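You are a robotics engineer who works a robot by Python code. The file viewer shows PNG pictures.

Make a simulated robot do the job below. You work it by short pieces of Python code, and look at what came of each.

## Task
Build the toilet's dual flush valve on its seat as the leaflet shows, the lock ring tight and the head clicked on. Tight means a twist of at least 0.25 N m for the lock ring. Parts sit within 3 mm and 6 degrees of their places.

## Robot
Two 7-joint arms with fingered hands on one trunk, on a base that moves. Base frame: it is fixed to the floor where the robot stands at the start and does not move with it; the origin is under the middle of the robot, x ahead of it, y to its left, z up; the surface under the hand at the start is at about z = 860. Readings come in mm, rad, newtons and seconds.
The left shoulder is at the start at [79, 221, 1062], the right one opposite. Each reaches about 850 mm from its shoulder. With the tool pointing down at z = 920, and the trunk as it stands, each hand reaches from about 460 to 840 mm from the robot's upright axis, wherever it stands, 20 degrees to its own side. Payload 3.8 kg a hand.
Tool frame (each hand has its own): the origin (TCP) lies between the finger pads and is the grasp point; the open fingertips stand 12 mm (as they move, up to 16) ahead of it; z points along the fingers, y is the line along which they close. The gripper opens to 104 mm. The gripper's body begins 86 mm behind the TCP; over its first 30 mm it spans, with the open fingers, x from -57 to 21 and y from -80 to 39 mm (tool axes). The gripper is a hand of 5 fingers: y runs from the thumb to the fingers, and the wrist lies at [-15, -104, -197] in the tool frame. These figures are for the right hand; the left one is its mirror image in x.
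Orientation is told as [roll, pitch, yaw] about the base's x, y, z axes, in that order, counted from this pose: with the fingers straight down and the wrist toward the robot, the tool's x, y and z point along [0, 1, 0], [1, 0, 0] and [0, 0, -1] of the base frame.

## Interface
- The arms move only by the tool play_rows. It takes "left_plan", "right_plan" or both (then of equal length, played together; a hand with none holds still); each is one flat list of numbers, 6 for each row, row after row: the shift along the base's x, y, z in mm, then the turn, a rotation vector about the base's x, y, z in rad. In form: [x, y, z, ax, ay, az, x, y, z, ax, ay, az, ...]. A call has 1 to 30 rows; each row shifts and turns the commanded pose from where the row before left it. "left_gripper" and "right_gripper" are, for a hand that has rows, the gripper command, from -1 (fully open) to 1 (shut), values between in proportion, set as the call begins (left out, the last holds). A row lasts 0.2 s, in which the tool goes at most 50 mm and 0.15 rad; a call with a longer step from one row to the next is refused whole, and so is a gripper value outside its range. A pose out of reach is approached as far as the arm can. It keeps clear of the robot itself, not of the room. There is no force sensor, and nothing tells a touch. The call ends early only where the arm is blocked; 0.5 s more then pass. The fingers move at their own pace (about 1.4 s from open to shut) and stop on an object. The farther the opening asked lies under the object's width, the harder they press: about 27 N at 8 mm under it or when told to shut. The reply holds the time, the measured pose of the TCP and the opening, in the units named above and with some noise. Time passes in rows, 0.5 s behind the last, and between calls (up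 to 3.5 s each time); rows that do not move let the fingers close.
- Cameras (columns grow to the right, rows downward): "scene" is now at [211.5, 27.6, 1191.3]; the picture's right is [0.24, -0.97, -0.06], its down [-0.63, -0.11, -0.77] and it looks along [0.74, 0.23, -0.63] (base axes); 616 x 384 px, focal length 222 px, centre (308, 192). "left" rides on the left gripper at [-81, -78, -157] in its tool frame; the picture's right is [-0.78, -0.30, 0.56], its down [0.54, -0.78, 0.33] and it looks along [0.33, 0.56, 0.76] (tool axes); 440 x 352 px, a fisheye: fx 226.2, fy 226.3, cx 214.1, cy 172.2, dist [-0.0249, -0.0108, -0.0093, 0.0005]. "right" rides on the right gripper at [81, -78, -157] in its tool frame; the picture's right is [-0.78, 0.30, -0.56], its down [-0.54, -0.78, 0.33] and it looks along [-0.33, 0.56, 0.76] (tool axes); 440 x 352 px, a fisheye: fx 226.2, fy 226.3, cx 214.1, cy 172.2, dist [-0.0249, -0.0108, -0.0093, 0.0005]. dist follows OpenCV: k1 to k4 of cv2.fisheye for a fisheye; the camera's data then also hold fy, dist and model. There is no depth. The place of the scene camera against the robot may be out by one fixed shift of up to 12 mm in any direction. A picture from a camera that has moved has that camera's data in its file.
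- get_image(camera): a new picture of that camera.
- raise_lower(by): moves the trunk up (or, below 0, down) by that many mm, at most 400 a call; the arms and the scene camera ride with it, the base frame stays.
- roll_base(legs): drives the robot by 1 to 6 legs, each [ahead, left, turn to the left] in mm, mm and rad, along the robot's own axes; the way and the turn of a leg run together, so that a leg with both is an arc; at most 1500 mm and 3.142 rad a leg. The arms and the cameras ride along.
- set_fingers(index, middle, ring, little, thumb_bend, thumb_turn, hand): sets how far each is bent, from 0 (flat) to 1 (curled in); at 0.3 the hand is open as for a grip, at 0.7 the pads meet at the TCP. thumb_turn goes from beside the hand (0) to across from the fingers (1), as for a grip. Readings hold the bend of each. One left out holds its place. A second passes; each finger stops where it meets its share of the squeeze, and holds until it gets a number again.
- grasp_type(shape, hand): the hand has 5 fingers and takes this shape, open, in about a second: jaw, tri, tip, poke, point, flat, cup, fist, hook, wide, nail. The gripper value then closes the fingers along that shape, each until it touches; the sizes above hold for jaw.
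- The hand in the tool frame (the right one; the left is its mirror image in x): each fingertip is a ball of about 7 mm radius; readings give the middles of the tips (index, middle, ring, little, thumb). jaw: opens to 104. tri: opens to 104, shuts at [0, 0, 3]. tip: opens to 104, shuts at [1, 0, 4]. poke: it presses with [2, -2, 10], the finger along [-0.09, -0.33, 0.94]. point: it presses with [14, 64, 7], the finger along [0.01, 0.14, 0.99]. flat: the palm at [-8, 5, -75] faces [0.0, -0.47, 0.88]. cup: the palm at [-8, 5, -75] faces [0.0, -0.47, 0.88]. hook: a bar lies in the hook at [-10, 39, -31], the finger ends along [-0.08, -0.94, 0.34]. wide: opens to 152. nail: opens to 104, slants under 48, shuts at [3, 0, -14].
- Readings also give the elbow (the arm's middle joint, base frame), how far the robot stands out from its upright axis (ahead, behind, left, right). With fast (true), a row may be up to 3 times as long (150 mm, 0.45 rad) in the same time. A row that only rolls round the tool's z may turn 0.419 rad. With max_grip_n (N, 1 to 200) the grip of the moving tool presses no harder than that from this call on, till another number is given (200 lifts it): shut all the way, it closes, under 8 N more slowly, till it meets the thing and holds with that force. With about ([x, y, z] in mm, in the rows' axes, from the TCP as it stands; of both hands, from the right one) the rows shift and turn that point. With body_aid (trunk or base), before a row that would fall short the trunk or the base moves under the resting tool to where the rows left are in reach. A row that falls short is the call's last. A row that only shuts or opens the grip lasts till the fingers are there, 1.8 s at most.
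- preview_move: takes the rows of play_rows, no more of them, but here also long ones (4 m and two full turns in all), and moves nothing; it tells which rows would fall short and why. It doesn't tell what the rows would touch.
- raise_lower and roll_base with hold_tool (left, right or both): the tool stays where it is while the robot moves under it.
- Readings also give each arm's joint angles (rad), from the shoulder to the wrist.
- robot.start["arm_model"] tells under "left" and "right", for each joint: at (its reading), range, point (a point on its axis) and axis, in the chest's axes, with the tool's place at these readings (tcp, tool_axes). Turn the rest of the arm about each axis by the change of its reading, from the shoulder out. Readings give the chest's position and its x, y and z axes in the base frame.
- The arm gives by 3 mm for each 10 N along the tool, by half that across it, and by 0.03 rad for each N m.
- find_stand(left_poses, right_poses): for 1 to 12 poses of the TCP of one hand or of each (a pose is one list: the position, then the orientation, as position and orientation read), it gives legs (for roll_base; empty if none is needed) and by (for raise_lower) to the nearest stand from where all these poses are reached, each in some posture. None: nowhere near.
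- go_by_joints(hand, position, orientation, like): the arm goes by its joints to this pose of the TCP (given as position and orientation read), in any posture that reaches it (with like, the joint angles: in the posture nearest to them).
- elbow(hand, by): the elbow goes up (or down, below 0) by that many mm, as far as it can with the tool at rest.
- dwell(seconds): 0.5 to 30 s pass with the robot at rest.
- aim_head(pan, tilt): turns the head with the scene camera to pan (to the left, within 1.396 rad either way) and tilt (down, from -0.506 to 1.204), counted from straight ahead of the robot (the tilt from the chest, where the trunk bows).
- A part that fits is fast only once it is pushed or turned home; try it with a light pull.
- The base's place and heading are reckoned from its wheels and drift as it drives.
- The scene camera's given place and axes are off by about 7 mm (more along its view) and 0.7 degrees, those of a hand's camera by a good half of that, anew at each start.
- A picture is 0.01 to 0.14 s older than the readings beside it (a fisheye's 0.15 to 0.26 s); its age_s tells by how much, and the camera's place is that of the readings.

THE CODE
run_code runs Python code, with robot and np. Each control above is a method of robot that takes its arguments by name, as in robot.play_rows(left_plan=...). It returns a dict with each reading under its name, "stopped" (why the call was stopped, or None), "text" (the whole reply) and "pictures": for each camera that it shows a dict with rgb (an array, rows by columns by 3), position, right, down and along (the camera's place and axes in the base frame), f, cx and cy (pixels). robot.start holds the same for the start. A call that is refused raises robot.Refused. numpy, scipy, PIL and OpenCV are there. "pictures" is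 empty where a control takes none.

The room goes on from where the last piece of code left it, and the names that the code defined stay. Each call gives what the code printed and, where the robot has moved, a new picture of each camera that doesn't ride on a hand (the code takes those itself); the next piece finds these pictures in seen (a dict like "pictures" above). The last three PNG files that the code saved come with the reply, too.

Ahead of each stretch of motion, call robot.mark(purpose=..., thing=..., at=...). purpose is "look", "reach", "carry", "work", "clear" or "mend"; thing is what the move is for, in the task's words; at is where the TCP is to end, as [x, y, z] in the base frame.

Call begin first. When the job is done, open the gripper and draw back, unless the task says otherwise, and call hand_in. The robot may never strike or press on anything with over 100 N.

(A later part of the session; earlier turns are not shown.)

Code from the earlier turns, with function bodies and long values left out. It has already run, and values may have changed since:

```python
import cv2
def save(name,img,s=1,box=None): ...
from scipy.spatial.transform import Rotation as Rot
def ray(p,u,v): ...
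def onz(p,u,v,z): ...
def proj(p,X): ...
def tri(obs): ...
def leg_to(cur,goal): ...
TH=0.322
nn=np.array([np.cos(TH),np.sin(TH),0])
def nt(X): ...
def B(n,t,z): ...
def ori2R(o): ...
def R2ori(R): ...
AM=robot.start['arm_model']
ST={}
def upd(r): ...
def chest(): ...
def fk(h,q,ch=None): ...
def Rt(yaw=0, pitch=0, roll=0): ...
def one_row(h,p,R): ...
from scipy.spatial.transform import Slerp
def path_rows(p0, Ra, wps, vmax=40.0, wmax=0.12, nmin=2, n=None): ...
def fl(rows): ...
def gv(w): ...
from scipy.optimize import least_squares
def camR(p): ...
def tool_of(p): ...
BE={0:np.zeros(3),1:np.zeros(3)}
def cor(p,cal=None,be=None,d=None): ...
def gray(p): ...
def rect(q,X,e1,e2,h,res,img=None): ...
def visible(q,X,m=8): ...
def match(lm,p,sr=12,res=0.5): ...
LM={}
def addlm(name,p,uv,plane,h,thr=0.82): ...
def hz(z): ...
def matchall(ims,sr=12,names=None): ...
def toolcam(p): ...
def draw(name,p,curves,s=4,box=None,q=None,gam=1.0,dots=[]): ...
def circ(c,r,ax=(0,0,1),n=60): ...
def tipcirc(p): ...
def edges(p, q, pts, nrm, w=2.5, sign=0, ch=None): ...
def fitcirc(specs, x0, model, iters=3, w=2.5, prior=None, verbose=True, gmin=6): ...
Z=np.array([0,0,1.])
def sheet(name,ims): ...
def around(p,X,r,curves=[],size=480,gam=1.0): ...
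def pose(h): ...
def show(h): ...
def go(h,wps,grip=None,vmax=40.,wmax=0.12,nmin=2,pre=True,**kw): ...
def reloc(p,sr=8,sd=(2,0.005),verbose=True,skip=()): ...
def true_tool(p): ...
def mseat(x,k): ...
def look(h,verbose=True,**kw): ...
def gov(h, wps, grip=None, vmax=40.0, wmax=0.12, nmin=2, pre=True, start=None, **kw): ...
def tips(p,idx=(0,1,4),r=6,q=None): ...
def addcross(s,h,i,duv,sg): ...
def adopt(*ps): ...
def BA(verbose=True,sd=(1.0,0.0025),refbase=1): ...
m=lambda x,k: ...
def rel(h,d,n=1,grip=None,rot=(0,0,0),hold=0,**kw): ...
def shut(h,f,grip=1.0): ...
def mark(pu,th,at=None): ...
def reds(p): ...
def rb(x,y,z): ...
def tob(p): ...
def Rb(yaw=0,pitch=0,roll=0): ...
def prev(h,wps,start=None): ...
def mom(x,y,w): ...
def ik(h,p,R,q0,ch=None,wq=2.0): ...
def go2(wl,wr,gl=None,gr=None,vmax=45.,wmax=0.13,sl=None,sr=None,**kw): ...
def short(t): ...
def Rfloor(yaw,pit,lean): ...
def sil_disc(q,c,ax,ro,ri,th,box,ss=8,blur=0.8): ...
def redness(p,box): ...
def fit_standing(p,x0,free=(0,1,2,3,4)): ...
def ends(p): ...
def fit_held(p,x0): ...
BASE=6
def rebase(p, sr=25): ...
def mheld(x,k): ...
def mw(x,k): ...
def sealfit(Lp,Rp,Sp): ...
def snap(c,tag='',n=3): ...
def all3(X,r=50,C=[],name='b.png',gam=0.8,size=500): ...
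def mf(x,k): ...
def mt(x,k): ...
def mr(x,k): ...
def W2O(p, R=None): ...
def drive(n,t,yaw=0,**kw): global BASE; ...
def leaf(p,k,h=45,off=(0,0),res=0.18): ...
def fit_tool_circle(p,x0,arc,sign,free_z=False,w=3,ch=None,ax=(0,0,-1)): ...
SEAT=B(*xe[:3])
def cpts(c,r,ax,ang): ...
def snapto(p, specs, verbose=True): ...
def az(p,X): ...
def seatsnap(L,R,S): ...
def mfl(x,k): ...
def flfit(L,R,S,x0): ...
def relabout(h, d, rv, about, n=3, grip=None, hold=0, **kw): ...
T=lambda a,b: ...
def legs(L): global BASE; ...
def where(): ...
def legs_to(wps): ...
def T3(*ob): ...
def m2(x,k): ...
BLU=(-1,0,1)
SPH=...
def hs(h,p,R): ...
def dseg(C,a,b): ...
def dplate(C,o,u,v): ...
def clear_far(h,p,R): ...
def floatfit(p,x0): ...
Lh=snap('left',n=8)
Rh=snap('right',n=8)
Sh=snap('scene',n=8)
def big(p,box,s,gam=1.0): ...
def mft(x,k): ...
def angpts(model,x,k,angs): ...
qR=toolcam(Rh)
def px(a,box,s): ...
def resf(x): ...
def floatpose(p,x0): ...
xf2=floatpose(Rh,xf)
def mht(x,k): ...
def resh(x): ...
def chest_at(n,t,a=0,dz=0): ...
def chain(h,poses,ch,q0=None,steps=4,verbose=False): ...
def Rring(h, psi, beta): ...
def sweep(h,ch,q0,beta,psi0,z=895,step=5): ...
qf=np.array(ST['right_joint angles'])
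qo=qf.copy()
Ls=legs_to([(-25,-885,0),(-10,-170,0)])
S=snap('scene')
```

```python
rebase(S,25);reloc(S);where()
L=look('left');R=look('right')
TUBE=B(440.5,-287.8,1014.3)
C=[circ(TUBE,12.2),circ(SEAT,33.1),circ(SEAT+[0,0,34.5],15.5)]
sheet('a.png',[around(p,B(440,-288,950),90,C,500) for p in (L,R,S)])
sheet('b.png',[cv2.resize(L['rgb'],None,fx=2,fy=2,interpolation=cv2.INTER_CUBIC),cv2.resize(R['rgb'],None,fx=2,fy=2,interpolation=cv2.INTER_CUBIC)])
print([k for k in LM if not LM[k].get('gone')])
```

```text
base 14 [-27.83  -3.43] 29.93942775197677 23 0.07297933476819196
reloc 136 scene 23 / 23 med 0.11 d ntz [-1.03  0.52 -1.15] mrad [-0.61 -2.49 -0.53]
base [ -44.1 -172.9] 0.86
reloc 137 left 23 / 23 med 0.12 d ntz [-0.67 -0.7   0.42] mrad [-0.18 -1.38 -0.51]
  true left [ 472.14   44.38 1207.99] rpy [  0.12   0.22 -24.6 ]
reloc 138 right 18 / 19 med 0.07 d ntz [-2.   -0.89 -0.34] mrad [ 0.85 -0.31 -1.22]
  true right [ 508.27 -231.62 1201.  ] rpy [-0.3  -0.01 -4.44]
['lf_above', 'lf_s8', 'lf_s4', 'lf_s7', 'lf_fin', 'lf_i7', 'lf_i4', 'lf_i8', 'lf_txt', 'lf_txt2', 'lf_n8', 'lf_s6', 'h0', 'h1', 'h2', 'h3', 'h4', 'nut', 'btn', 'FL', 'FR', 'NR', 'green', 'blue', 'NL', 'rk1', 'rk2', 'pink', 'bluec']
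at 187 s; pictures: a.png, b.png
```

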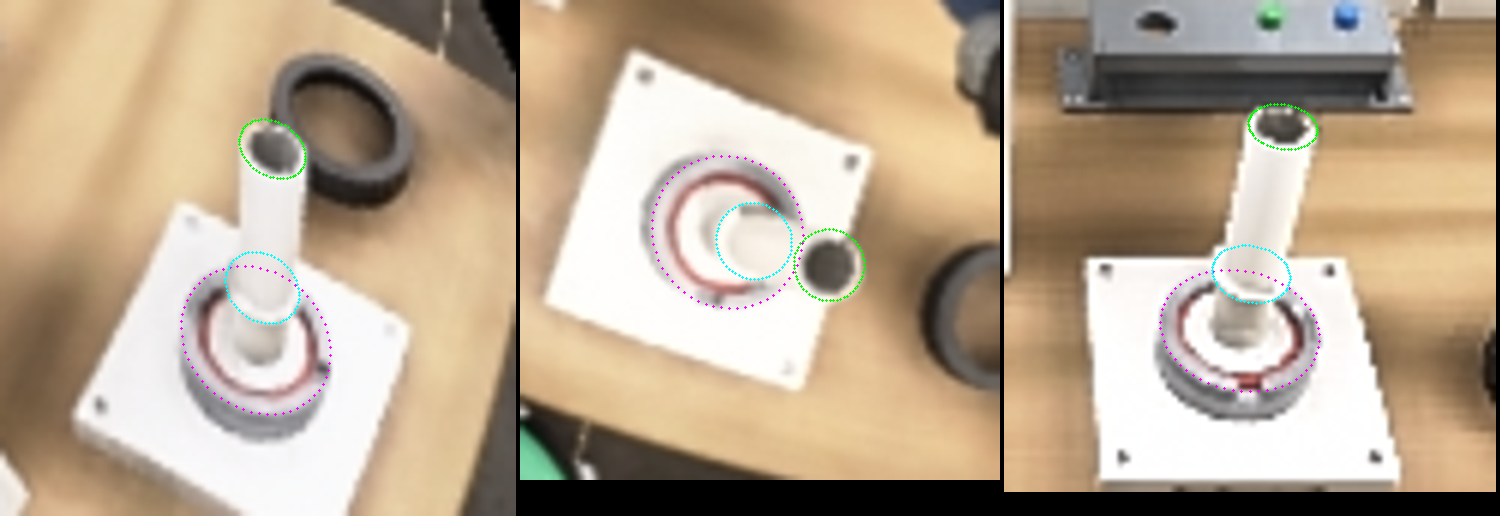

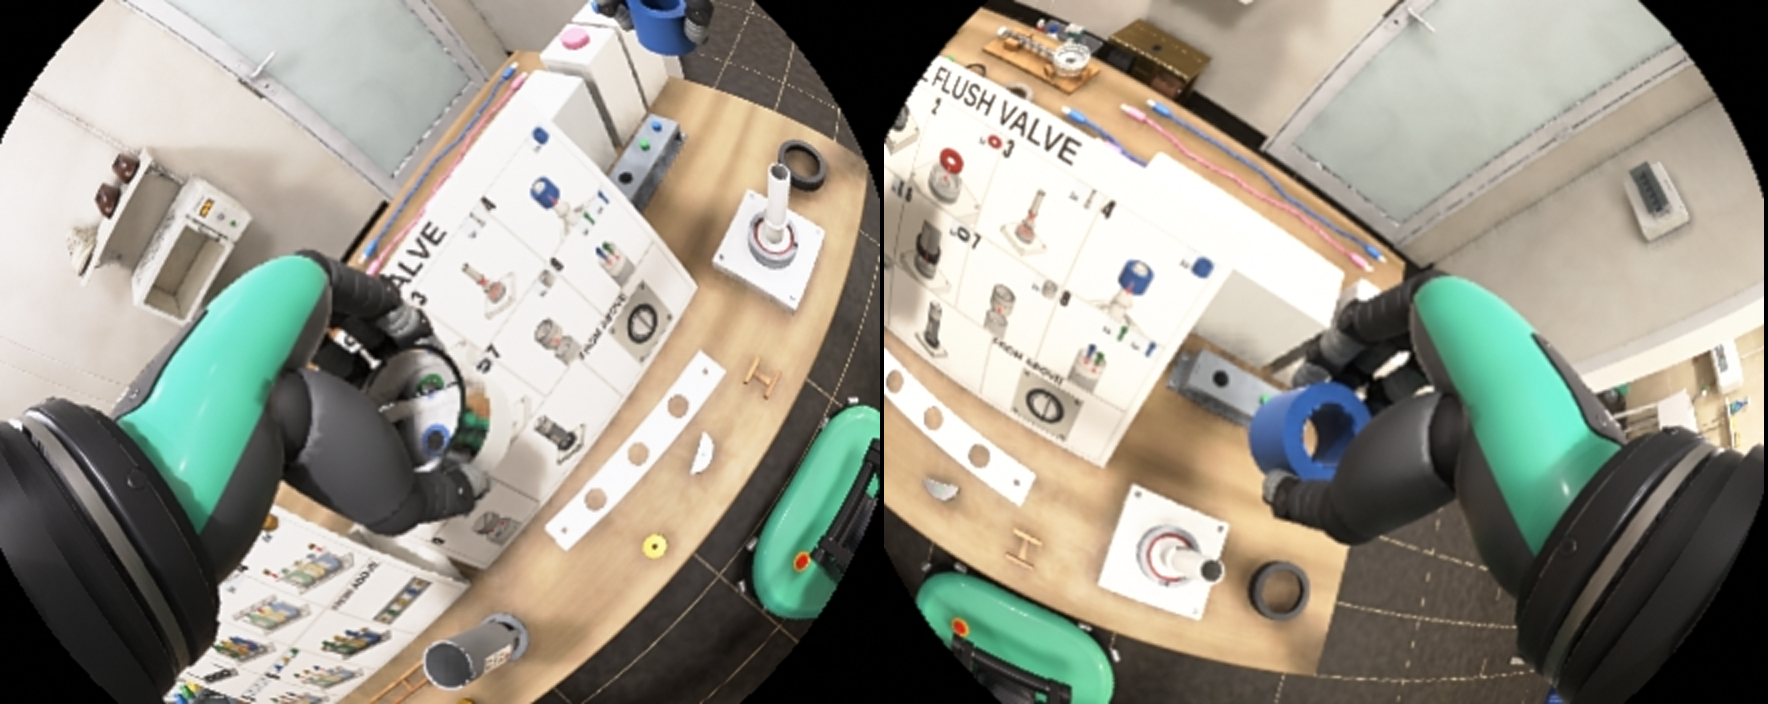

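```python
def mtt(x,k): return B(x[0],x[1],x[2]),{'o':x[3],'i':x[4]}[k],Z
xt=fitcirc([(R,'i',dict(sign=1)),(L,'i',dict(sign=1)),(S,'i',dict(sign=1))],[440.5,-287.8,1014.3,12.2,9.4],mtt,prior=lambda x:[(x[3]-12.2)])
TUBE=B(*xt[:3])
def align(R0,a_tool,a_world=Z):
    a=R0@np.array(a_tool)/np.linalg.norm(a_tool);v=np.cross(a,a_world);return Rot.from_rotvec(v/np.linalg.norm(v)*np.arcsin(np.linalg.norm(v))).as_matrix()@R0
axF=np.array([-0.017,-0.13,-1]);axF/=np.linalg.norm(axF)
cF=np.array([-6.96,-2.05,-12.66]);bF=cF-axF*30.5
RF=align(Rt(0),axF);print(np.degrees(R2ori(RF)-[0,0,TH]))
def Pf(z): return B(xt[0],xt[1],z)-RF@bF
print(nt(Pf(1026)))
o=chain('right',[(Pf(1026),RF),(Pf(960),RF)],chest(),verbose=True)
mark('carry','float',Pf(965))
R=gov('right',[(Pf(1075)+B(8,8,0),RF),(Pf(1026),RF)])
L=look('left');S=snap('scene');reloc(S)
def fC(p):
    P_,R_=true_tool(p);return [circ(P_+R_@cF,23,R_@axF),circ(P_+R_@bF,23,R_@axF),circ(P_+R_@bF,13,R_@axF),circ(TUBE,12.2)]
sheet('a.png',[around(p,TUBE+[0,0,15],55,fC(R),520) for p in (L,R,S)])
```

```text
fit [ 439.89 -287.46 1013.99   12.2     8.91] [(138, 'i', 72, 0.13), (137, 'i', 72, 0.12), (136, 'i', 72, 0.24)]
[-0.97  7.41 -0.06]
[ 440.29 -280.72 1043.57]
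[ 440. -281. 1044.] (np.float64(0.0), np.float64(0.34), 6) [ 1.3   0.76 -1.12  2.06 -2.18  1.67 -2.04] elb [ 223. -576. 1161.]
[ 440. -281.  978.] (np.float64(0.0), np.float64(0.46), 4) [ 1.19  0.78 -1.2   2.06 -2.31  1.55 -2.01] elb [ 210. -580. 1137.]
right ntz [ 467.71 -293.52 1040.28] rpy [-0.99  7.36 -1.67] open 35.5 q [1.295, 0.75, -1.114, 1.969, -2.197, 1.641, -2.089] elb [ 222.26 -576.57 1159.  ] t 189.1
reloc 139 right 16 / 16 med 0.07 d ntz [-1.45 -0.24  2.82] mrad [-1.29  0.43 -1.08]
  true right [ 441.77 -282.99 1043.19] rpy [-1.06  7.38 -0.02]
  err ntz [ 1.49 -2.27 -0.38] deg [-0.09 -0.02  0.05]
reloc 140 left 23 / 23 med 0.13 d ntz [-0.79 -0.23 -1.58] mrad [-1.44  1.25 -0.67]
  true left [ 472.42   44.8  1207.9 ] rpy [  0.07   0.24 -24.59]
reloc 141 scene 22 / 22 med 0.07 d ntz [-0.05  0.62 -0.02] mrad [-0.43  0.01 -0.68]
at 189 s; pictures: scene, a.png
```

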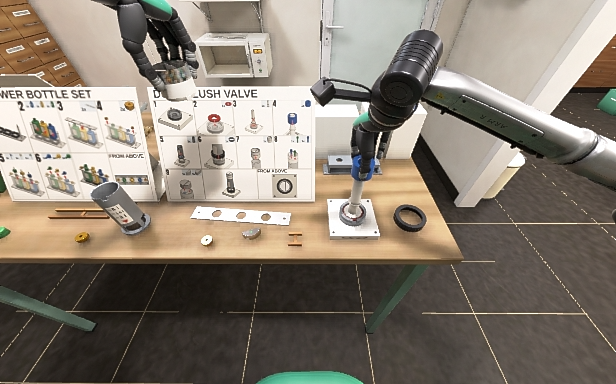

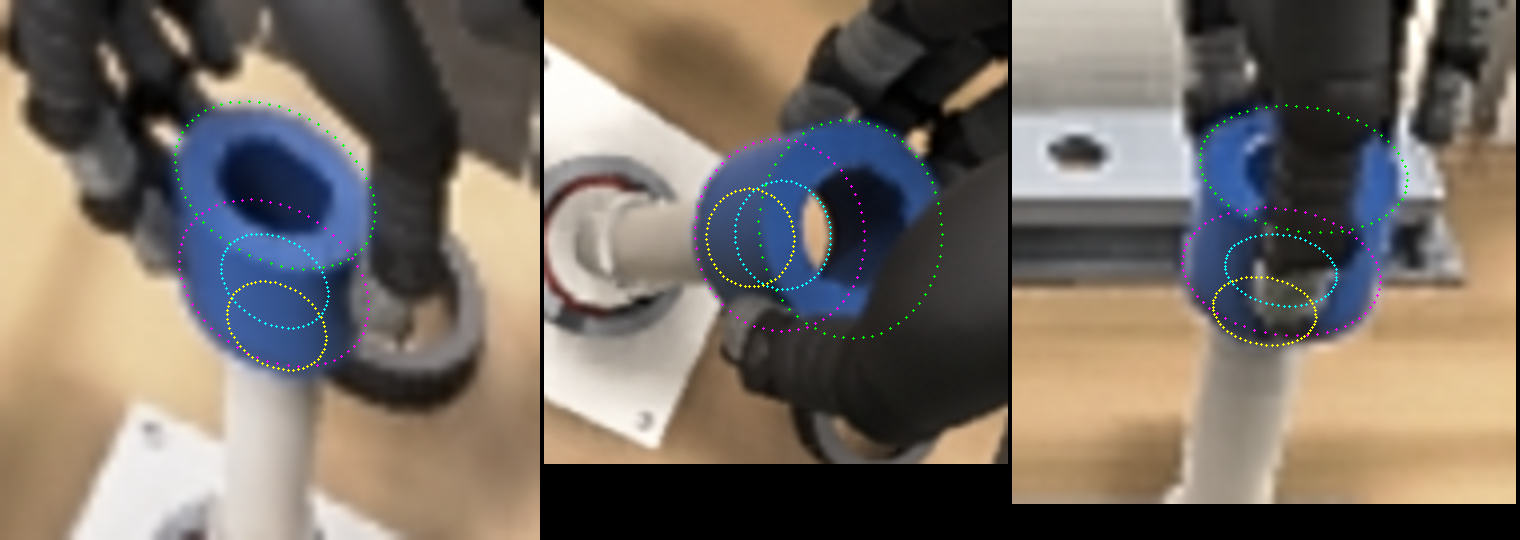

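```python
def mfw(x,k):
    ax=B(x[3],x[4],1);ax/=np.linalg.norm(ax);c=B(*x[:3])
    return {'to':(c+ax*x[5],x[6],ax),'ti':(c+ax*x[5],x[7],ax),'bo':(c,x[6],ax),'bi':(c,x[7],ax)}[k]
def angmap(p,model,x,k,step=30,r=55,X=None,size=520):
    q=cor(p);X=model(x,k)[0] if X is None else X
    u,v=proj(q,X)[0];e=int(np.ceil(np.abs(proj(q,circ(X,r,X-q['position']))-[u,v]).max()));s=max(1,int(round(size/(2*e))));box=(int(u)-e,int(v)-e,int(u)+e,int(v)+e)
    ks=[k] if isinstance(k,str) else k
    im=draw(None,p,[circ(*model(x,kk)) for kk in ks],s,box,q)
    A=np.arange(0,360,step)
    for a,uv in zip(A,proj(q,angpts(model,x,ks[0],A))):
        cv2.putText(im,str(a),tuple(((uv-box[:2]+.5)*s).astype(int).tolist()),0,0.4,(255,255,0),1)
    return im
P_,R_=true_tool(R);x0=np.r_[nt(P_+R_@bF),0,0,30.5,23,13]
sheet('a.png',[angmap(p,mfw,x0,['to','bo'],X=TUBE+[0,0,25],r=45) for p in (L,R,S)])
```

```text
at 189 s; pictures: a.png
```

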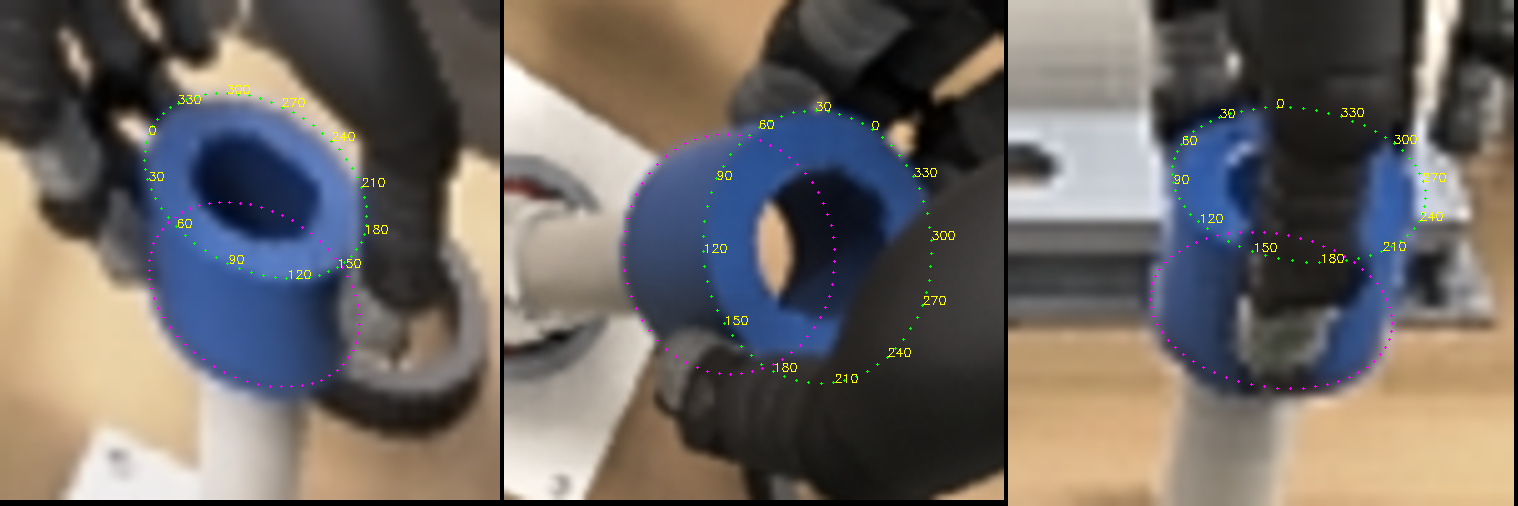

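```python
GB=(0,.5,.5)
def floatw(L,R,S,x0):
    sp=[(L,'to',dict(arc=(215,325),ch=BLU,sign=-1)),(L,'ti',dict(sign=1,ch=GB)),(L,'bo',dict(arc=(35,135),ch=BLU,sign=-1)),
        (R,'to',dict(arc=(320,415),ch=BLU,sign=-1)),(R,'ti',dict(arc=[(320,440),(175,205)],sign=1,ch=GB)),(R,'ti',dict(arc=(95,160),sign=1,ch=BLU)),(R,'bo',dict(arc=(65,150),ch=BLU,sign=-1)),
        (S,'to',dict(arc=[(40,90),(250,290)],ch=BLU,sign=-1)),(S,'bo',dict(arc=[(90,150),(190,260)],ch=BLU,sign=-1))]
    return fitcirc(sp,x0,mfw,w=1.5,prior=lambda x:[(x[5]-30.5)*1,(x[6]-23)*1,(x[7]-13)*1])
xw=floatw(L,R,S,x0);print('offset to tube',xw[:3]-xt[:3],'tilt',np.degrees(xw[3:5]),'pred',x0[:3])
sheet('a.png',[angmap(p,mfw,xw,['to','bo','ti'],step=360,X=TUBE+[0,0,25],r=45) for p in (L,R,S)])
# side edges of the tube's shaft in each picture
def shaft(p,c,r,z0,z1,ch=None,w=2.0):
    q=cor(p);out=[]
    for sg in (1,-1):
        P=np.array([np.r_[c[:2],z] for z in np.arange(z0,z1,2.)]);d=P-q['position'];s=np.cross(d,Z);s/=np.linalg.norm(s,axis=1,keepdims=True)
        dd=np.linalg.norm(d[:,:2],axis=1,keepdims=True);f=-np.c_[d[:,:2],np.zeros(len(d))]/dd
        E=P+r*(sg*s*np.sqrt(1-(r/dd)**2)+f*r/dd);a=proj(q,E);n=proj(q,E+sg*s*0.1)-a;sc=np.linalg.norm(n,axis=1,keepdims=True)*10;n=n/sc*10
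        e,g=edges(p,q,E,n,w,0,ch);out.append(np.median((np.sum((e-a)*n,1)/sc[:,0])[g>3])*sg)
    print(p['cam'],'shaft offset',round(np.mean(out),2),'along',nt(s[0]).round(2),'dr',round((out[0]-out[1])/2,2));return np.mean(out),s[0]
for p in (L,S): shaft(p,TUBE,12.2,975,1000,ch=(-1,0,1))
```

```text
fit [ 443.35 -290.41 1021.68   -0.04    0.01   33.12   22.63   12.71] [(140, 'to', 22, 0.13), (140, 'ti', 72, 0.25), (140, 'bo', 20, 0.19), (139, 'to', 19, 0.35), (139, 'ti', 25, 0.25), (139, 'ti', 13, 0.13), (139, 'bo', 17, 0.37), (141, 'to', 18, 0.23), (141, 'bo', 26, 0.13)]
offset to tube [ 3.46 -2.94  7.69] tilt [-2.28  0.83] pred [ 441.39 -289.76 1025.63]
left shaft offset -0.28 along [-0.97 -0.24  0.  ] dr -0.28
scene shaft offset -0.14 along [-0.29 -0.96  0.  ] dr -0.41
at 189 s; pictures: a.png
```

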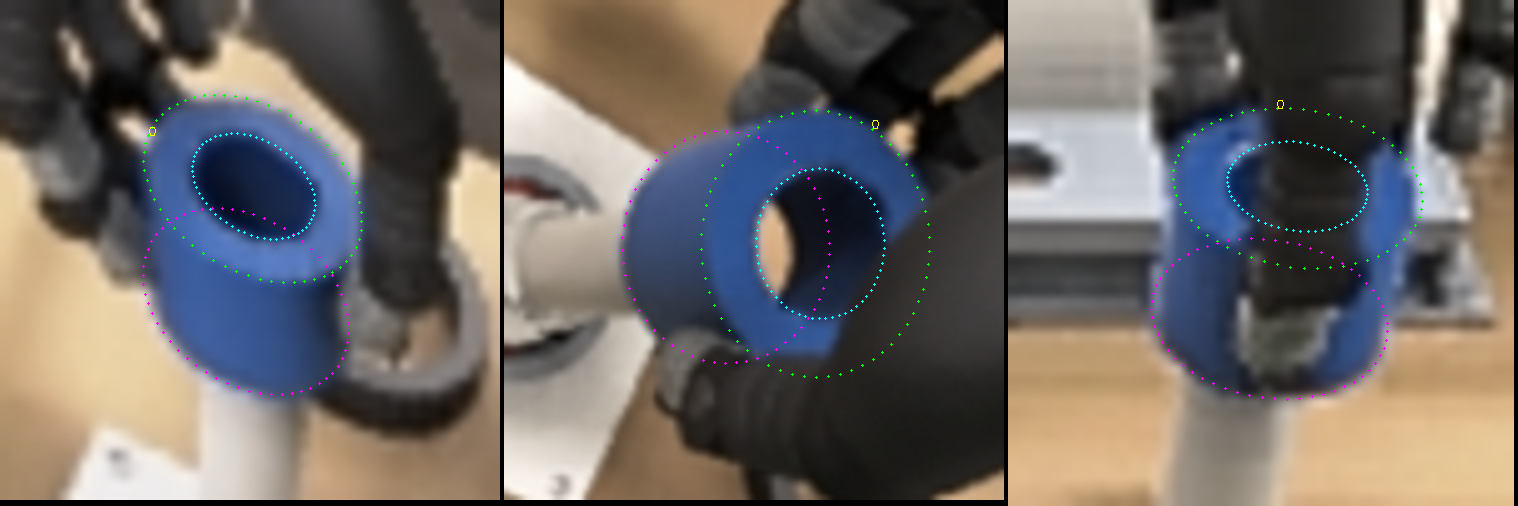

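```python
def silh(q,c,r,ax,hs_,sg):
    ax=np.array(ax,float)/np.linalg.norm(ax);P=c+np.outer(hs_,ax);d=c-q['position'];d=d-ax*(d@ax);dd=np.linalg.norm(d);d/=dd;s=np.cross(d,ax)
    D=sg*s*np.sqrt(1-(r/dd)**2)-d*r/dd;return P+r*D,np.tile(D,(len(P),1)),np.tile(ax,(len(P),1))
def fitg(specs,x0,model,iters=4,w=2.0,prior=None,verbose=True,gmin=5,ret=False):
    # like fitcirc; a spec with side=(sg,h0,h1) is the outline of the cylinder over that circle (sg=1: right as seen with the axis up)
    x=np.array(x0,float)
    def pts(x,q,key,o,par):
        c,r,ax=model(x,key)
        if 'side' in o: return silh(q,c,r,ax,par,o['side'][0])
        ax=np.array(ax,float)/np.linalg.norm(ax);e1_=nn-ax*(ax@nn);e1_/=np.linalg.norm(e1_);e2_=np.cross(ax,e1_)
        D=np.outer(np.cos(par),e1_)+np.outer(np.sin(par),e2_);return c+r*D,D,-np.outer(np.sin(par),e1_)+np.outer(np.cos(par),e2_)
    Q=[o.get('q') or cor(p) for p,k,o in specs]
    for it in range(iters):
        data=[]
        for q,(p,key,o) in zip(Q,specs):
            if 'side' in o: par=np.arange(o['side'][1],o['side'][2],o.get('step',2.))
            else:
                arcs=o.get('arc',(0,360));arcs=[arcs] if np.ndim(arcs)==1 else arcs;par=np.radians(np.concatenate([np.arange(a0,a1,5.) for a0,a1 in arcs]))
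            Pn,D,T=pts(x,q,key,o,par);a=proj(q,Pn);tg=proj(q,Pn+0.1*T)-a;n=np.c_[tg[:,1],-tg[:,0]];n/=np.linalg.norm(n,axis=1,keepdims=True)
            n*=np.sign(np.sum(n*(proj(q,Pn+0.1*D)-a),1))[:,None]
            e,g=edges(p,q,Pn,n,o.get('w',w) if it==0 else min(o.get('w',w),1.5),o.get('sign',0),o.get('ch'));ok=g>gmin
            data.append((q,key,o,par[ok],e[ok],n[ok]))
        def res(x,split=False):
            out=[o.get('wt',1)*np.sum((proj(q,pts(x,q,key,o,par)[0])-e)*n,1) if len(par) else np.zeros(0) for q,key,o,par,e,n in data]
            if split: return out
            if prior is not None: out.append(0.5*np.array(prior(x)))
            return np.concatenate(out)
        x=least_squares(res,x,loss='soft_l1',f_scale=0.25).x
    if verbose: print(' fit',x,' '.join(f"{p['cam'][0]}:{d[1]}{'|' if 'side' in d[2] else ''}({len(r)},{np.median(r) if len(r) else 0:+.2f},{np.median(np.abs(r)) if len(r) else 0:.2f})" for (p,_,_),d,r in zip(specs,data,res(x,True))))
    return (x,data) if ret else x
def floatw(L,R,S,x0):
    LU=(.6,.4,0)
    sp=[(L,'to',dict(arc=(215,325),ch=LU,sign=1)),(L,'to',dict(arc=(50,140),ch=GB,sign=-1)),(L,'ti',dict(sign=1,ch=GB)),(L,'bo',dict(arc=(35,130),ch=LU,sign=1)),(L,'bo',dict(side=(-1,1,12),ch=LU,sign=1)),
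        (R,'to',dict(arc=(320,415),ch=BLU,sign=-1)),(R,'ti',dict(arc=[(320,440),(175,205)],sign=1,ch=GB)),(R,'ti',dict(arc=(95,160),sign=-1,ch=LU)),(R,'bi',dict(arc=(275,335),sign=-1,ch=LU)),(R,'bo',dict(arc=(65,150),ch=LU,sign=1)),
        (S,'to',dict(arc=[(60,90),(250,290)],ch=LU,sign=1)),(S,'bo',dict(arc=[(90,150),(190,260)],ch=LU,sign=1)),(S,'bo',dict(side=(-1,0,28),ch=BLU,sign=-1)),(S,'bo',dict(side=(1,0,28),ch=BLU,sign=-1))]
    return fitg(sp,x0,mfw,w=1.5,prior=lambda x:[(x[5]-31)*1,(x[6]-23)*1,(x[7]-13)*1])
xw=floatw(L,R,S,x0);print('offset to tube',xw[:3]-xt[:3],'tilt',np.degrees(xw[3:5]),'pred',x0[:3])
sheet('a.png',[angmap(p,mfw,xw,['to','bo','ti','bi'],step=360,X=TUBE+[0,0,25],r=45) for p in (L,R,S)])
```

```text
fit [ 443.55 -290.52 1021.55   -0.05    0.02   33.51   22.58   12.7 ] l:to(22,+0.12,0.19) l:to(17,+0.13,0.13) l:ti(72,-0.12,0.25) l:bo(19,-0.00,0.13) l:bo|(3,-0.87,0.87) r:to(19,-0.37,0.37) r:ti(25,+0.12,0.25) r:ti(13,+0.13,0.13) r:bi(12,-0.35,0.38) r:bo(16,-0.01,0.44) s:to(12,+0.38,0.57) s:bo(26,-0.06,0.25) s:bo|(14,+0.12,0.12) s:bo|(14,+0.19,0.19)
offset to tube [ 3.65 -3.05  7.56] tilt [-2.7   1.26] pred [ 441.39 -289.76 1025.63]
at 189 s; pictures: a.png
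```

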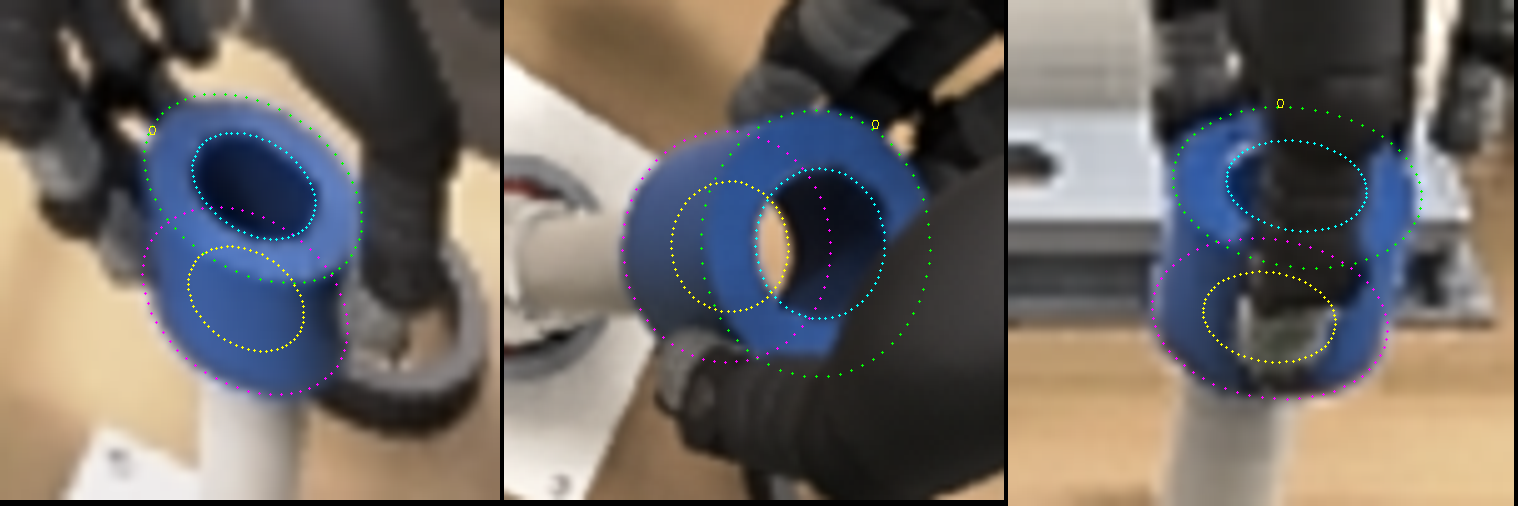

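```python
def shifted(q,s):
    q=dict(q);q['position']=np.array(q['position'])+s[0]*np.array(q['right'])+s[1]*np.array(q['down']);return q
def intool(p,ph):
    # camera p expressed in the tool frame of the hand picture ph
    P_,R_=true_tool(ph);q=dict(cor(p));q.update(position=R_.T@(q['position']-P_),right=R_.T@q['right'],down=R_.T@q['down'],along=R_.T@q['along']);return q
qS0=intool(Sh,Rh);qL0=intool(Lh,Rh)
def am(p,q,model,x,ks,box,s,step=30):
    im=draw(None,p,[circ(*model(x,kk)) for kk in ks],s,box,q);A=np.arange(0,360,step)
    for a,uv in zip(A,proj(q,angpts(model,x,ks[0],A))): cv2.putText(im,str(a),tuple(((uv-box[:2]+.5)*s).astype(int).tolist()),0,0.4,(255,255,0),1)
    return im
sheet('a.png',[am(Sh,qS0,mft,xf2,['bo','to'],(315,45,375,105),10),am(Lh,qL0,mft,xf2,['bo','to'],(290,0,370,40),10)])
sheet('b.png',[around(L,TUBE+[0,0,25],40,[],800)])
```

```text
at 189 s; pictures: a.png, b.png
```

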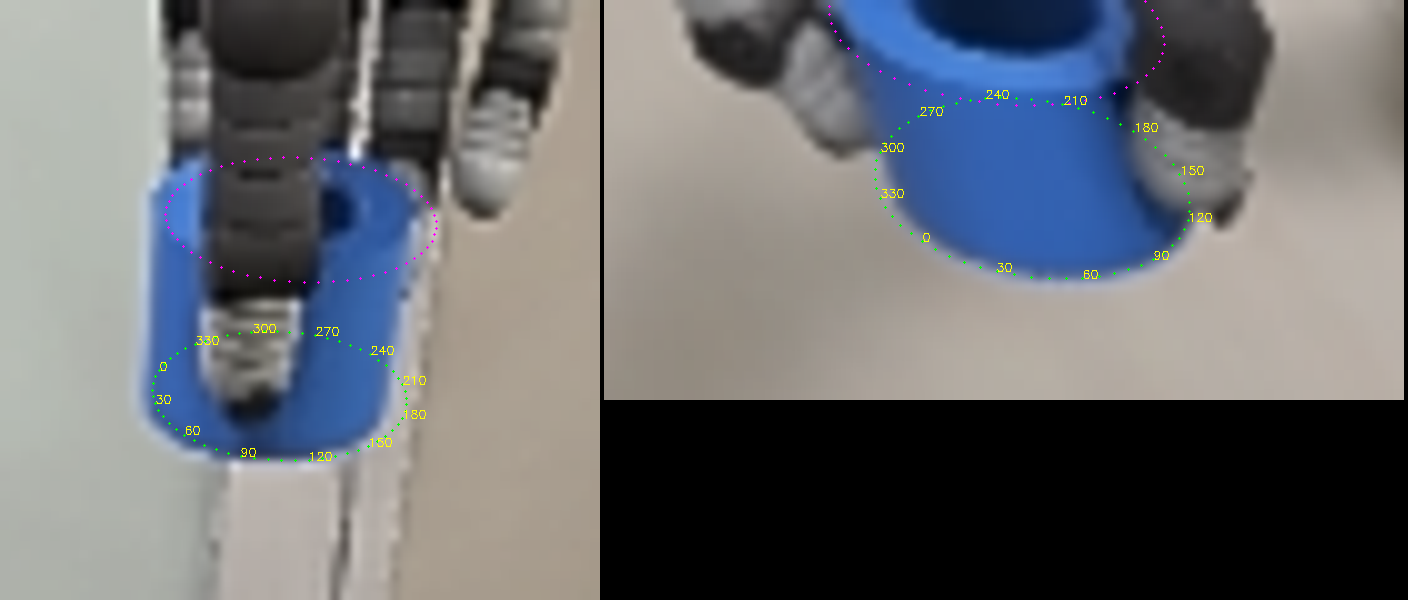

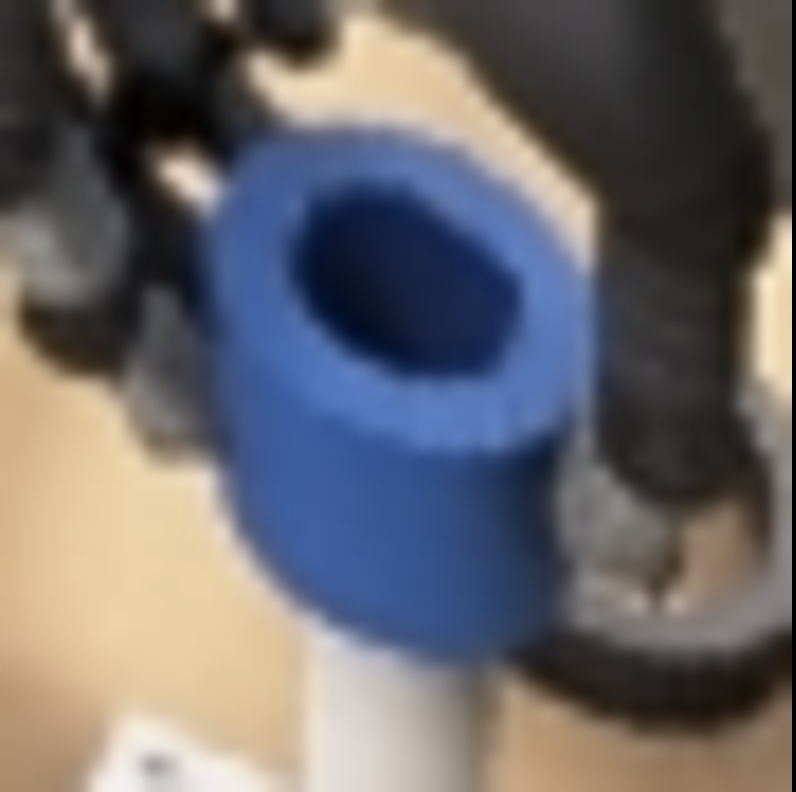

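```python
LU=(.6,.4,0)
qL1=intool(L,R);qS1=intool(S,R);qR1=toolcam(R)
def mfj(x,k):
    # key = (circle, index of picture shift)
    c,r,ax=mft(x,k[0])
    if k[1] is not None:
        q=QS[k[1]];c=c+x[8+2*k[1]]*np.array(q['right'])+x[9+2*k[1]]*np.array(q['down'])
    return c,r,ax
QS=[qS0,qL0,qL1,qS1]
# table-frame angles -> tool-frame angles
def t2a(a):
    d=true_tool(R)[1].T@B(np.cos(np.radians(a)),np.sin(np.radians(a)),0);ax=np.array([0,0,-1.]);e2_=np.cross(ax,nn);return np.degrees(np.arctan2(d@e2_,d@nn))
o_=t2a(0);print(o_,t2a(90))
A=lambda *arcs:[(a+o_,b+o_) for a,b in arcs]
sp=[(Rh,('to',None),dict(q=qR,arc=[(255,355)],ch=BLU,sign=-1)),(Rh,('to',None),dict(q=qR,arc=[(5,75)],sign=-1,ch=GB)),(Rh,('ti',None),dict(q=qR,arc=[(230,350),(90,150)],sign=1,ch=GB)),(Rh,('ti',None),dict(q=qR,arc=[(10,70)],sign=-1,ch=LU)),(Rh,('bo',None),dict(q=qR,arc=[(340,440)],ch=BLU,sign=-1)),(Rh,('bi',None),dict(q=qR,arc=[(195,265)],ch=LU,sign=-1)),
 (Sh,('bo',0),dict(q=qS0,arc=(20,190),ch=LU,sign=1,w=2.5)),(Sh,('bo',0),dict(q=qS0,side=(1,0,30),ch=LU,sign=1,w=2.5)),(Sh,('bo',0),dict(q=qS0,side=(-1,0,30),ch=LU,sign=1,w=2.5)),(Sh,('to',0),dict(q=qS0,arc=[(320,370),(200,280)],ch=BLU,sign=-1,w=2.5)),
 (Lh,('bo',1),dict(q=qL0,arc=(320,465),ch=LU,sign=1)),(Lh,('to',1),dict(q=qL0,arc=(345,430),ch=GB,sign=-1)),(Lh,('ti',1),dict(q=qL0,arc=(330,450),ch=GB,sign=1)),(Lh,('bo',1),dict(q=qL0,side=(-1,0,30),ch=BLU,sign=-1)),
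 (L,('to',2),dict(q=qL1,arc=A((215,325)),ch=LU,sign=1)),(L,('to',2),dict(q=qL1,arc=A((50,140)),ch=GB,sign=-1)),(L,('ti',2),dict(q=qL1,sign=1,ch=GB)),(L,('bo',2),dict(q=qL1,arc=A((25,130)),ch=LU,sign=1)),(L,('bo',2),dict(q=qL1,side=(-1,1,30),ch=BLU,sign=-1)),
 (R,('to',None),dict(q=qR1,arc=A((320,415)),ch=BLU,sign=-1)),(R,('ti',None),dict(q=qR1,arc=A((320,440),(175,205)),sign=1,ch=GB)),(R,('bo',None),dict(q=qR1,arc=A((65,150)),ch=LU,sign=1)),
 (S,('to',3),dict(q=qS1,arc=A((60,90),(250,290)),ch=LU,sign=1)),(S,('bo',3),dict(q=qS1,arc=A((90,150),(190,260)),ch=LU,sign=1)),(S,('bo',3),dict(q=qS1,side=(-1,0,28),ch=BLU,sign=-1)),(S,('bo',3),dict(q=qS1,side=(1,0,28),ch=BLU,sign=-1))]
xj=fitg(sp,np.r_[cF,-0.02,-0.15,33.5,22.7,12.8,np.zeros(8)],mfj,prior=lambda x:np.r_[x[8:12]*0.1,x[12:]*1.5])
P_,R_=true_tool(R);c,r,ax=mft(xj,'bo');print('bottom',nt(P_+R_@c)-xt[:3],'tilt',np.degrees(nt(R_@ax)[:2]))
sheet('a.png',[draw(None,Sh,[circ(*mfj(xj,(k,0))) for k in('to','bo')],10,(315,45,375,105),qS0),draw(None,Lh,[circ(*mfj(xj,(k,1))) for k in('to','bo','ti')],10,(290,0,370,40),qL0)])
```

```text
-71.66351733955753 18.474004375947434
 fit [ -5.34  -3.26 -15.74   0.01  -0.15  33.61  22.18  12.69  -0.57   3.05   1.49   1.04  -1.59   2.2    0.12   2.29] r:('to', None)(20,-0.25,0.25) r:('to', None)(14,+0.18,0.18) r:('ti', None)(36,+0.31,0.38) r:('ti', None)(11,-0.24,0.24) r:('bo', None)(20,+0.00,0.06) r:('bi', None)(14,-0.51,0.51) s:('bo', 0)(34,-0.01,0.12) s:('bo', 0)|(15,+0.13,0.13) s:('bo', 0)|(15,+0.12,0.12) s:('to', 0)(25,-0.00,0.12) l:('bo', 1)(29,+0.00,0.01) l:('to', 1)(17,+0.12,0.24) l:('ti', 1)(24,-0.13,0.13) l:('bo', 1)|(15,+0.01,0.12) l:('to', 2)(22,+0.12,0.12) l:('to', 2)(18,+0.18,0.25) l:('ti', 2)(72,-0.12,0.13) l:('bo', 2)(21,+0.01,0.01) l:('bo', 2)|(15,+0.26,0.26) r:('to', None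)(19,-0.27,0.27) r:('ti', None)(30,+0.26,0.38) r:('bo', None)(17,-0.22,0.23) s:('to', 3)(13,-0.13,0.13) s:('bo', 3)(26,+0.00,0.12) s:('bo', 3)|(14,+0.19,0.19) s:('bo', 3)|(14,-0.01,0.13)
bottom [ 1.35 -1.55 11.73] tilt [-1.14  1.67]
at 189 s; pictures: a.png
```

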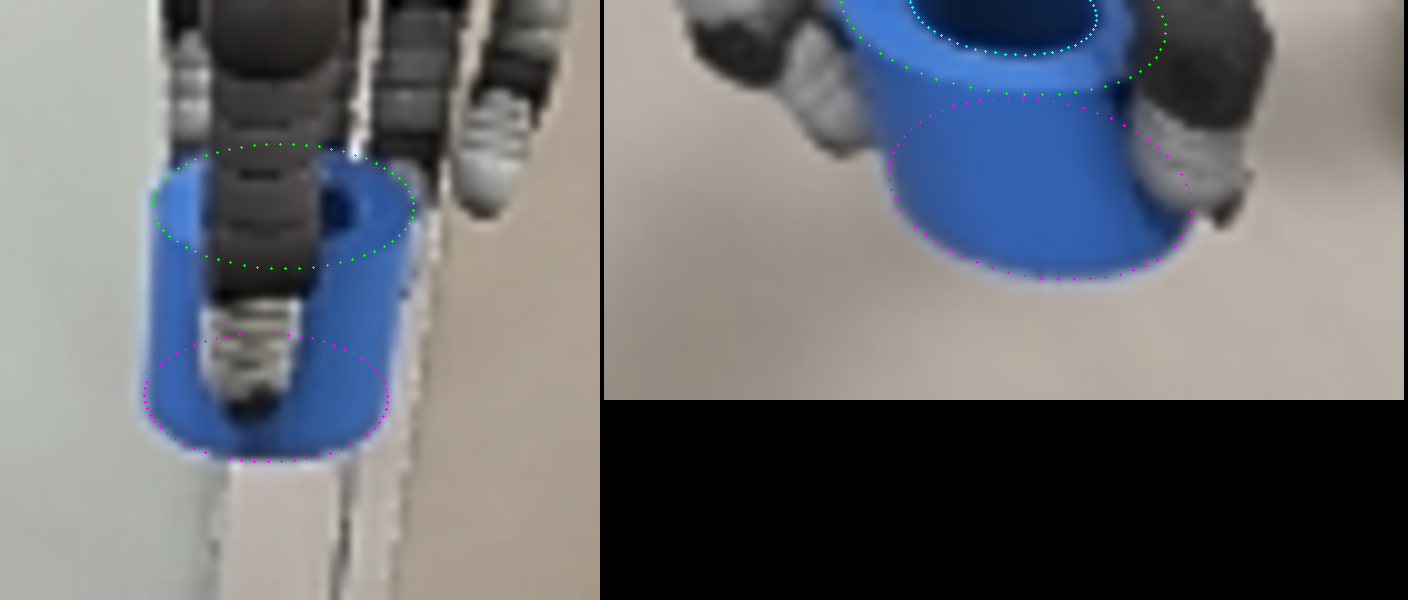

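```python
P_,R_=true_tool(R)
def tiltfix(tn,tt): # rotation vector that stands an axis leaning (tn,tt) degrees upright
    return np.cross(B(np.radians(tn),np.radians(tt),0),Z)
bot=TUBE+B(2.9,-2.2,8.3)
relabout('right',B(-2.9,2.2,-4.5),tiltfix(-1.5,1.4),bot-P_,n=2)
R=look('right');L=look('left');S=snap('scene');reloc(S)
xw0=np.r_[xt[0],xt[1],1018,0,0,33.6,22.5,12.7]
def floatw(L,R,S,x0):
    sp=[(L,'to',dict(arc=(215,325),ch=LU,sign=1)),(L,'to',dict(arc=(50,140),ch=GB,sign=-1)),(L,'ti',dict(sign=1,ch=GB)),(L,'bo',dict(arc=(25,130),ch=LU,sign=1)),(L,'bo',dict(side=(-1,1,30),ch=BLU,sign=-1)),
        (R,'to',dict(arc=(320,415),ch=BLU,sign=-1)),(R,'ti',dict(arc=[(320,440),(175,205)],sign=1,ch=GB)),(R,'bo',dict(arc=(65,150),ch=LU,sign=1)),
        (S,'to',dict(arc=[(60,90),(250,290)],ch=LU,sign=1)),(S,'bo',dict(arc=[(90,150),(190,260)],ch=LU,sign=1)),(S,'bo',dict(side=(-1,0,28),ch=BLU,sign=-1)),(S,'bo',dict(side=(1,0,28),ch=BLU,sign=-1))]
    return fitg(sp,x0,mfw,w=1.5,prior=lambda x:[(x[5]-33.6)*3,(x[6]-22.5)*1,(x[7]-12.8)*1,x[3]*100,x[4]*100])
xw=floatw(L,R,S,xw0);print('offset to tube',xw[:3]-xt[:3],'tilt',np.degrees(xw[3:5]))
for p in (L,S): shaft(p,TUBE,12.2,975,1000,ch=(-1,0,1))
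shaft(R,TUBE,12.2,950,975)
sheet('a.png',[angmap(p,mfw,xw,['to','bo','ti','bi'],step=360,X=TUBE+[0,0,20],r=45) for p in (L,R,S)])
```

```text
reloc 142 right 15 / 16 med 0.08 d ntz [-1.87  1.91  0.23] mrad [-8.64 -7.95  0.03]
  true right [ 440.28 -281.19 1039.39] rpy [-0.27  8.25  0.12]
reloc 143 left 23 / 23 med 0.12 d ntz [-0.56  0.09 -1.55] mrad [-1.58  1.64 -1.35]
  true left [ 472.57   44.94 1207.88] rpy [  0.06   0.26 -24.64]
reloc 144 scene 22 / 22 med 0.07 d ntz [-0.2   0.72 -0.01] mrad [-0.54 -0.06 -0.93]
 fit [ 440.24 -288.55 1018.41    0.      0.02   33.81   22.52   12.75] l:to(22,+0.13,0.13) l:to(18,+0.24,0.25) l:ti(72,-0.00,0.13) l:bo(21,+0.12,0.12) l:bo|(15,+0.49,0.49) r:to(19,-0.50,0.50) r:ti(27,+0.12,0.13) r:bo(17,+0.12,0.13) s:to(12,-0.32,0.44) s:bo(26,-0.12,0.13) s:bo|(14,+0.25,0.25) s:bo|(14,-0.01,0.12)
offset to tube [ 0.34 -1.08  4.42] tilt [0.22 1.  ]
left shaft offset 0.0 along [-0.97 -0.24  0.  ] dr 0.0
scene shaft offset -0.27 along [-0.29 -0.96  0.  ] dr -0.27
right shaft offset -0.08 along [-0.86 -0.51  0.  ] dr 1.11
at 190 s; pictures: scene, a.png
```

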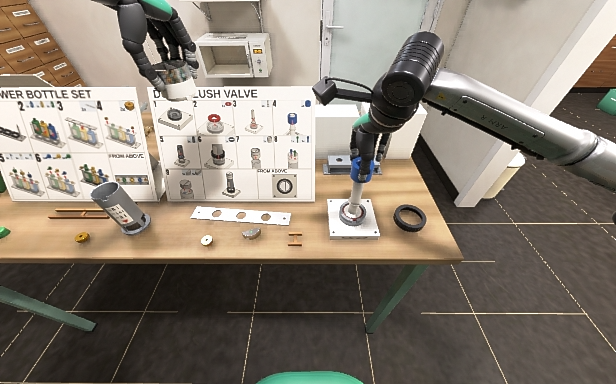

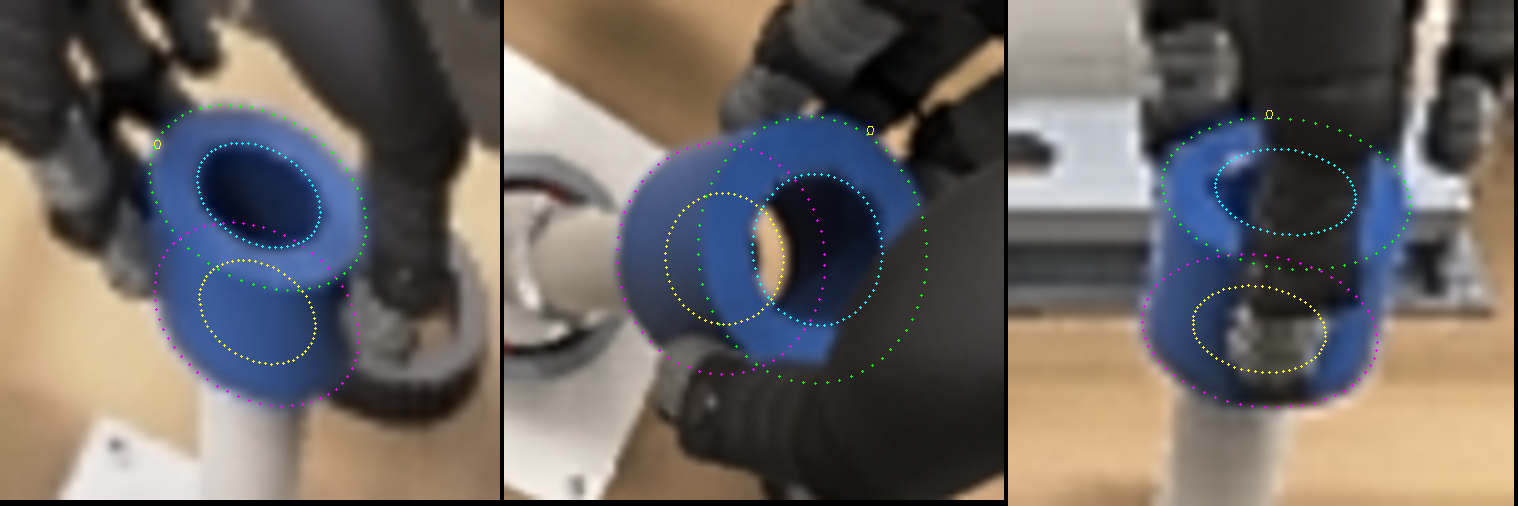

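```python
rows=[np.r_[B(-0.3,1.0,-3),0,0,0],np.r_[0,0,-5,0,0,0],np.r_[0,0,-5,0,0,0]]
upd(robot.play_rows(right_plan=fl(rows)))
R=look('right');L=look('left');S=snap('scene');reloc(S)
xw=floatw(L,R,S,np.r_[xt[0],xt[1],1005.5,0,0,33.6,22.5,12.7]);print('offset to tube',xw[:3]-xt[:3],'tilt',np.degrees(xw[3:5]))
for p in (L,S): shaft(p,TUBE,12.2,960,985,ch=(-1,0,1))
print(ST['right_opening'])
sheet('a.png',[angmap(p,mfw,xw,['to','bo'],step=360,X=TUBE+[0,0,5],r=50) for p in (L,R,S)])
```

```text
reloc 145 right 17 / 17 med 0.1 d ntz [-0.59 -0.77  4.23] mrad [ 0.33  1.1  -0.54]
  true right [ 439.17 -280.11 1029.43] rpy [0.13 8.8  0.17]
reloc 146 left 23 / 23 med 0.13 d ntz [-0.55  0.14 -1.59] mrad [-1.79  1.55 -1.54]
  true left [ 472.59   44.96 1207.85] rpy [  0.06   0.26 -24.64]
reloc 147 scene 21 / 21 med 0.08 d ntz [-0.41  0.53 -0.27] mrad [-0.25 -0.51 -0.84]
 fit [ 439.1  -286.8  1008.71    0.      0.01   34.07   22.45   12.65] l:to(16,+0.12,0.24) l:to(18,-0.01,0.11) l:ti(72,-0.12,0.13) l:bo(21,+0.12,0.12) l:bo|(15,+0.62,0.62) r:to(19,-0.39,0.39) r:ti(28,+0.13,0.23) r:bo(17,+0.35,0.36) s:to(11,-0.61,0.61) s:bo(26,-0.62,0.74) s:bo|(14,-0.14,0.19) s:bo|(14,+0.50,0.50)
offset to tube [-0.79  0.66 -5.28] tilt [0.22 0.77]
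left shaft offset 0.28 along [-0.97 -0.24  0.  ] dr -0.28
scene shaft offset -0.43 along [-0.29 -0.96  0.  ] dr -0.14
34.6
at 191 s; pictures: scene, a.png
```

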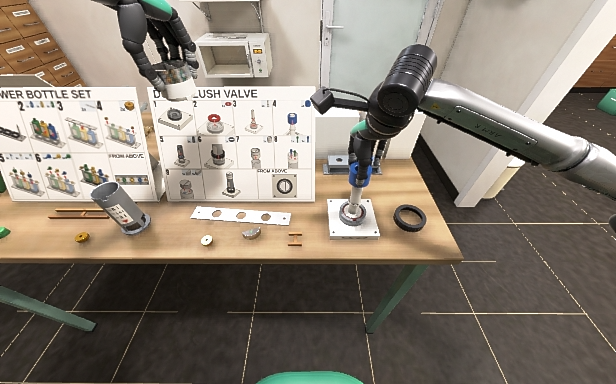

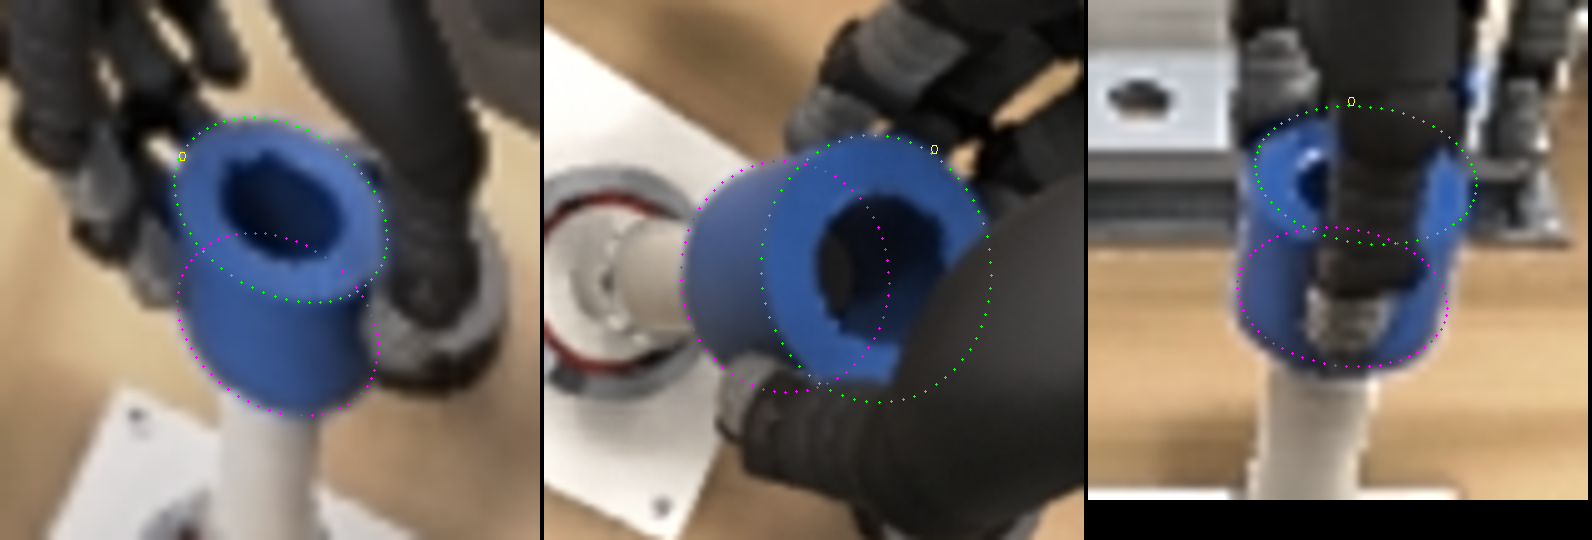

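```python
rows=[np.r_[B(0.4,-0.3,-6),0,0,0],np.r_[B(0.2,-0.2,-10),0,0,0],np.r_[0,0,-11,0,0,0],np.r_[0,0,-10,0,0,0],np.r_[0,0,-6,0,0,0]]
upd(robot.play_rows(right_plan=fl(rows)))
R=look('right');L=look('left');S=snap('scene');reloc(S)
P_,R_=true_tool(R)
print(ST['right_opening'],ST['right_fingertips'])
C=[circ(TUBE,12.2),circ(B(xt[0],xt[1],966),22.5),circ(B(xt[0],xt[1],966+33.6),22.5),circ(SEAT+[0,0,34.5],15.5)]
sheet('a.png',[around(p,TUBE+[0,0,-25],75,C,520) for p in (L,R,S)])
```

```text
reloc 148 right 13 / 14 med 0.18 d ntz [-0.07  0.16  2.54] mrad [-0.28 -1.77 -1.66]
  true right [ 440.66 -280.82  985.46] rpy [0.17 8.71 0.17]
reloc 149 left 22 / 22 med 0.14 d ntz [-0.64  0.02 -1.66] mrad [-1.91  1.18 -1.01]
  true left [ 472.48   44.98 1207.81] rpy [  0.05   0.23 -24.62]
reloc 150 scene 22 / 22 med 0.08 d ntz [-0.11  0.66  0.04] mrad [-0.51  0.05 -1.01]
34.6 [[5.7, 24.1, 4.0], [-11.3, 25.6, 3.7], [-27.7, 19.4, -0.2], [-41.3, 21.4, -12.2], [-0.1, -27.4, 3.0]]
at 192 s; pictures: scene, a.png
```

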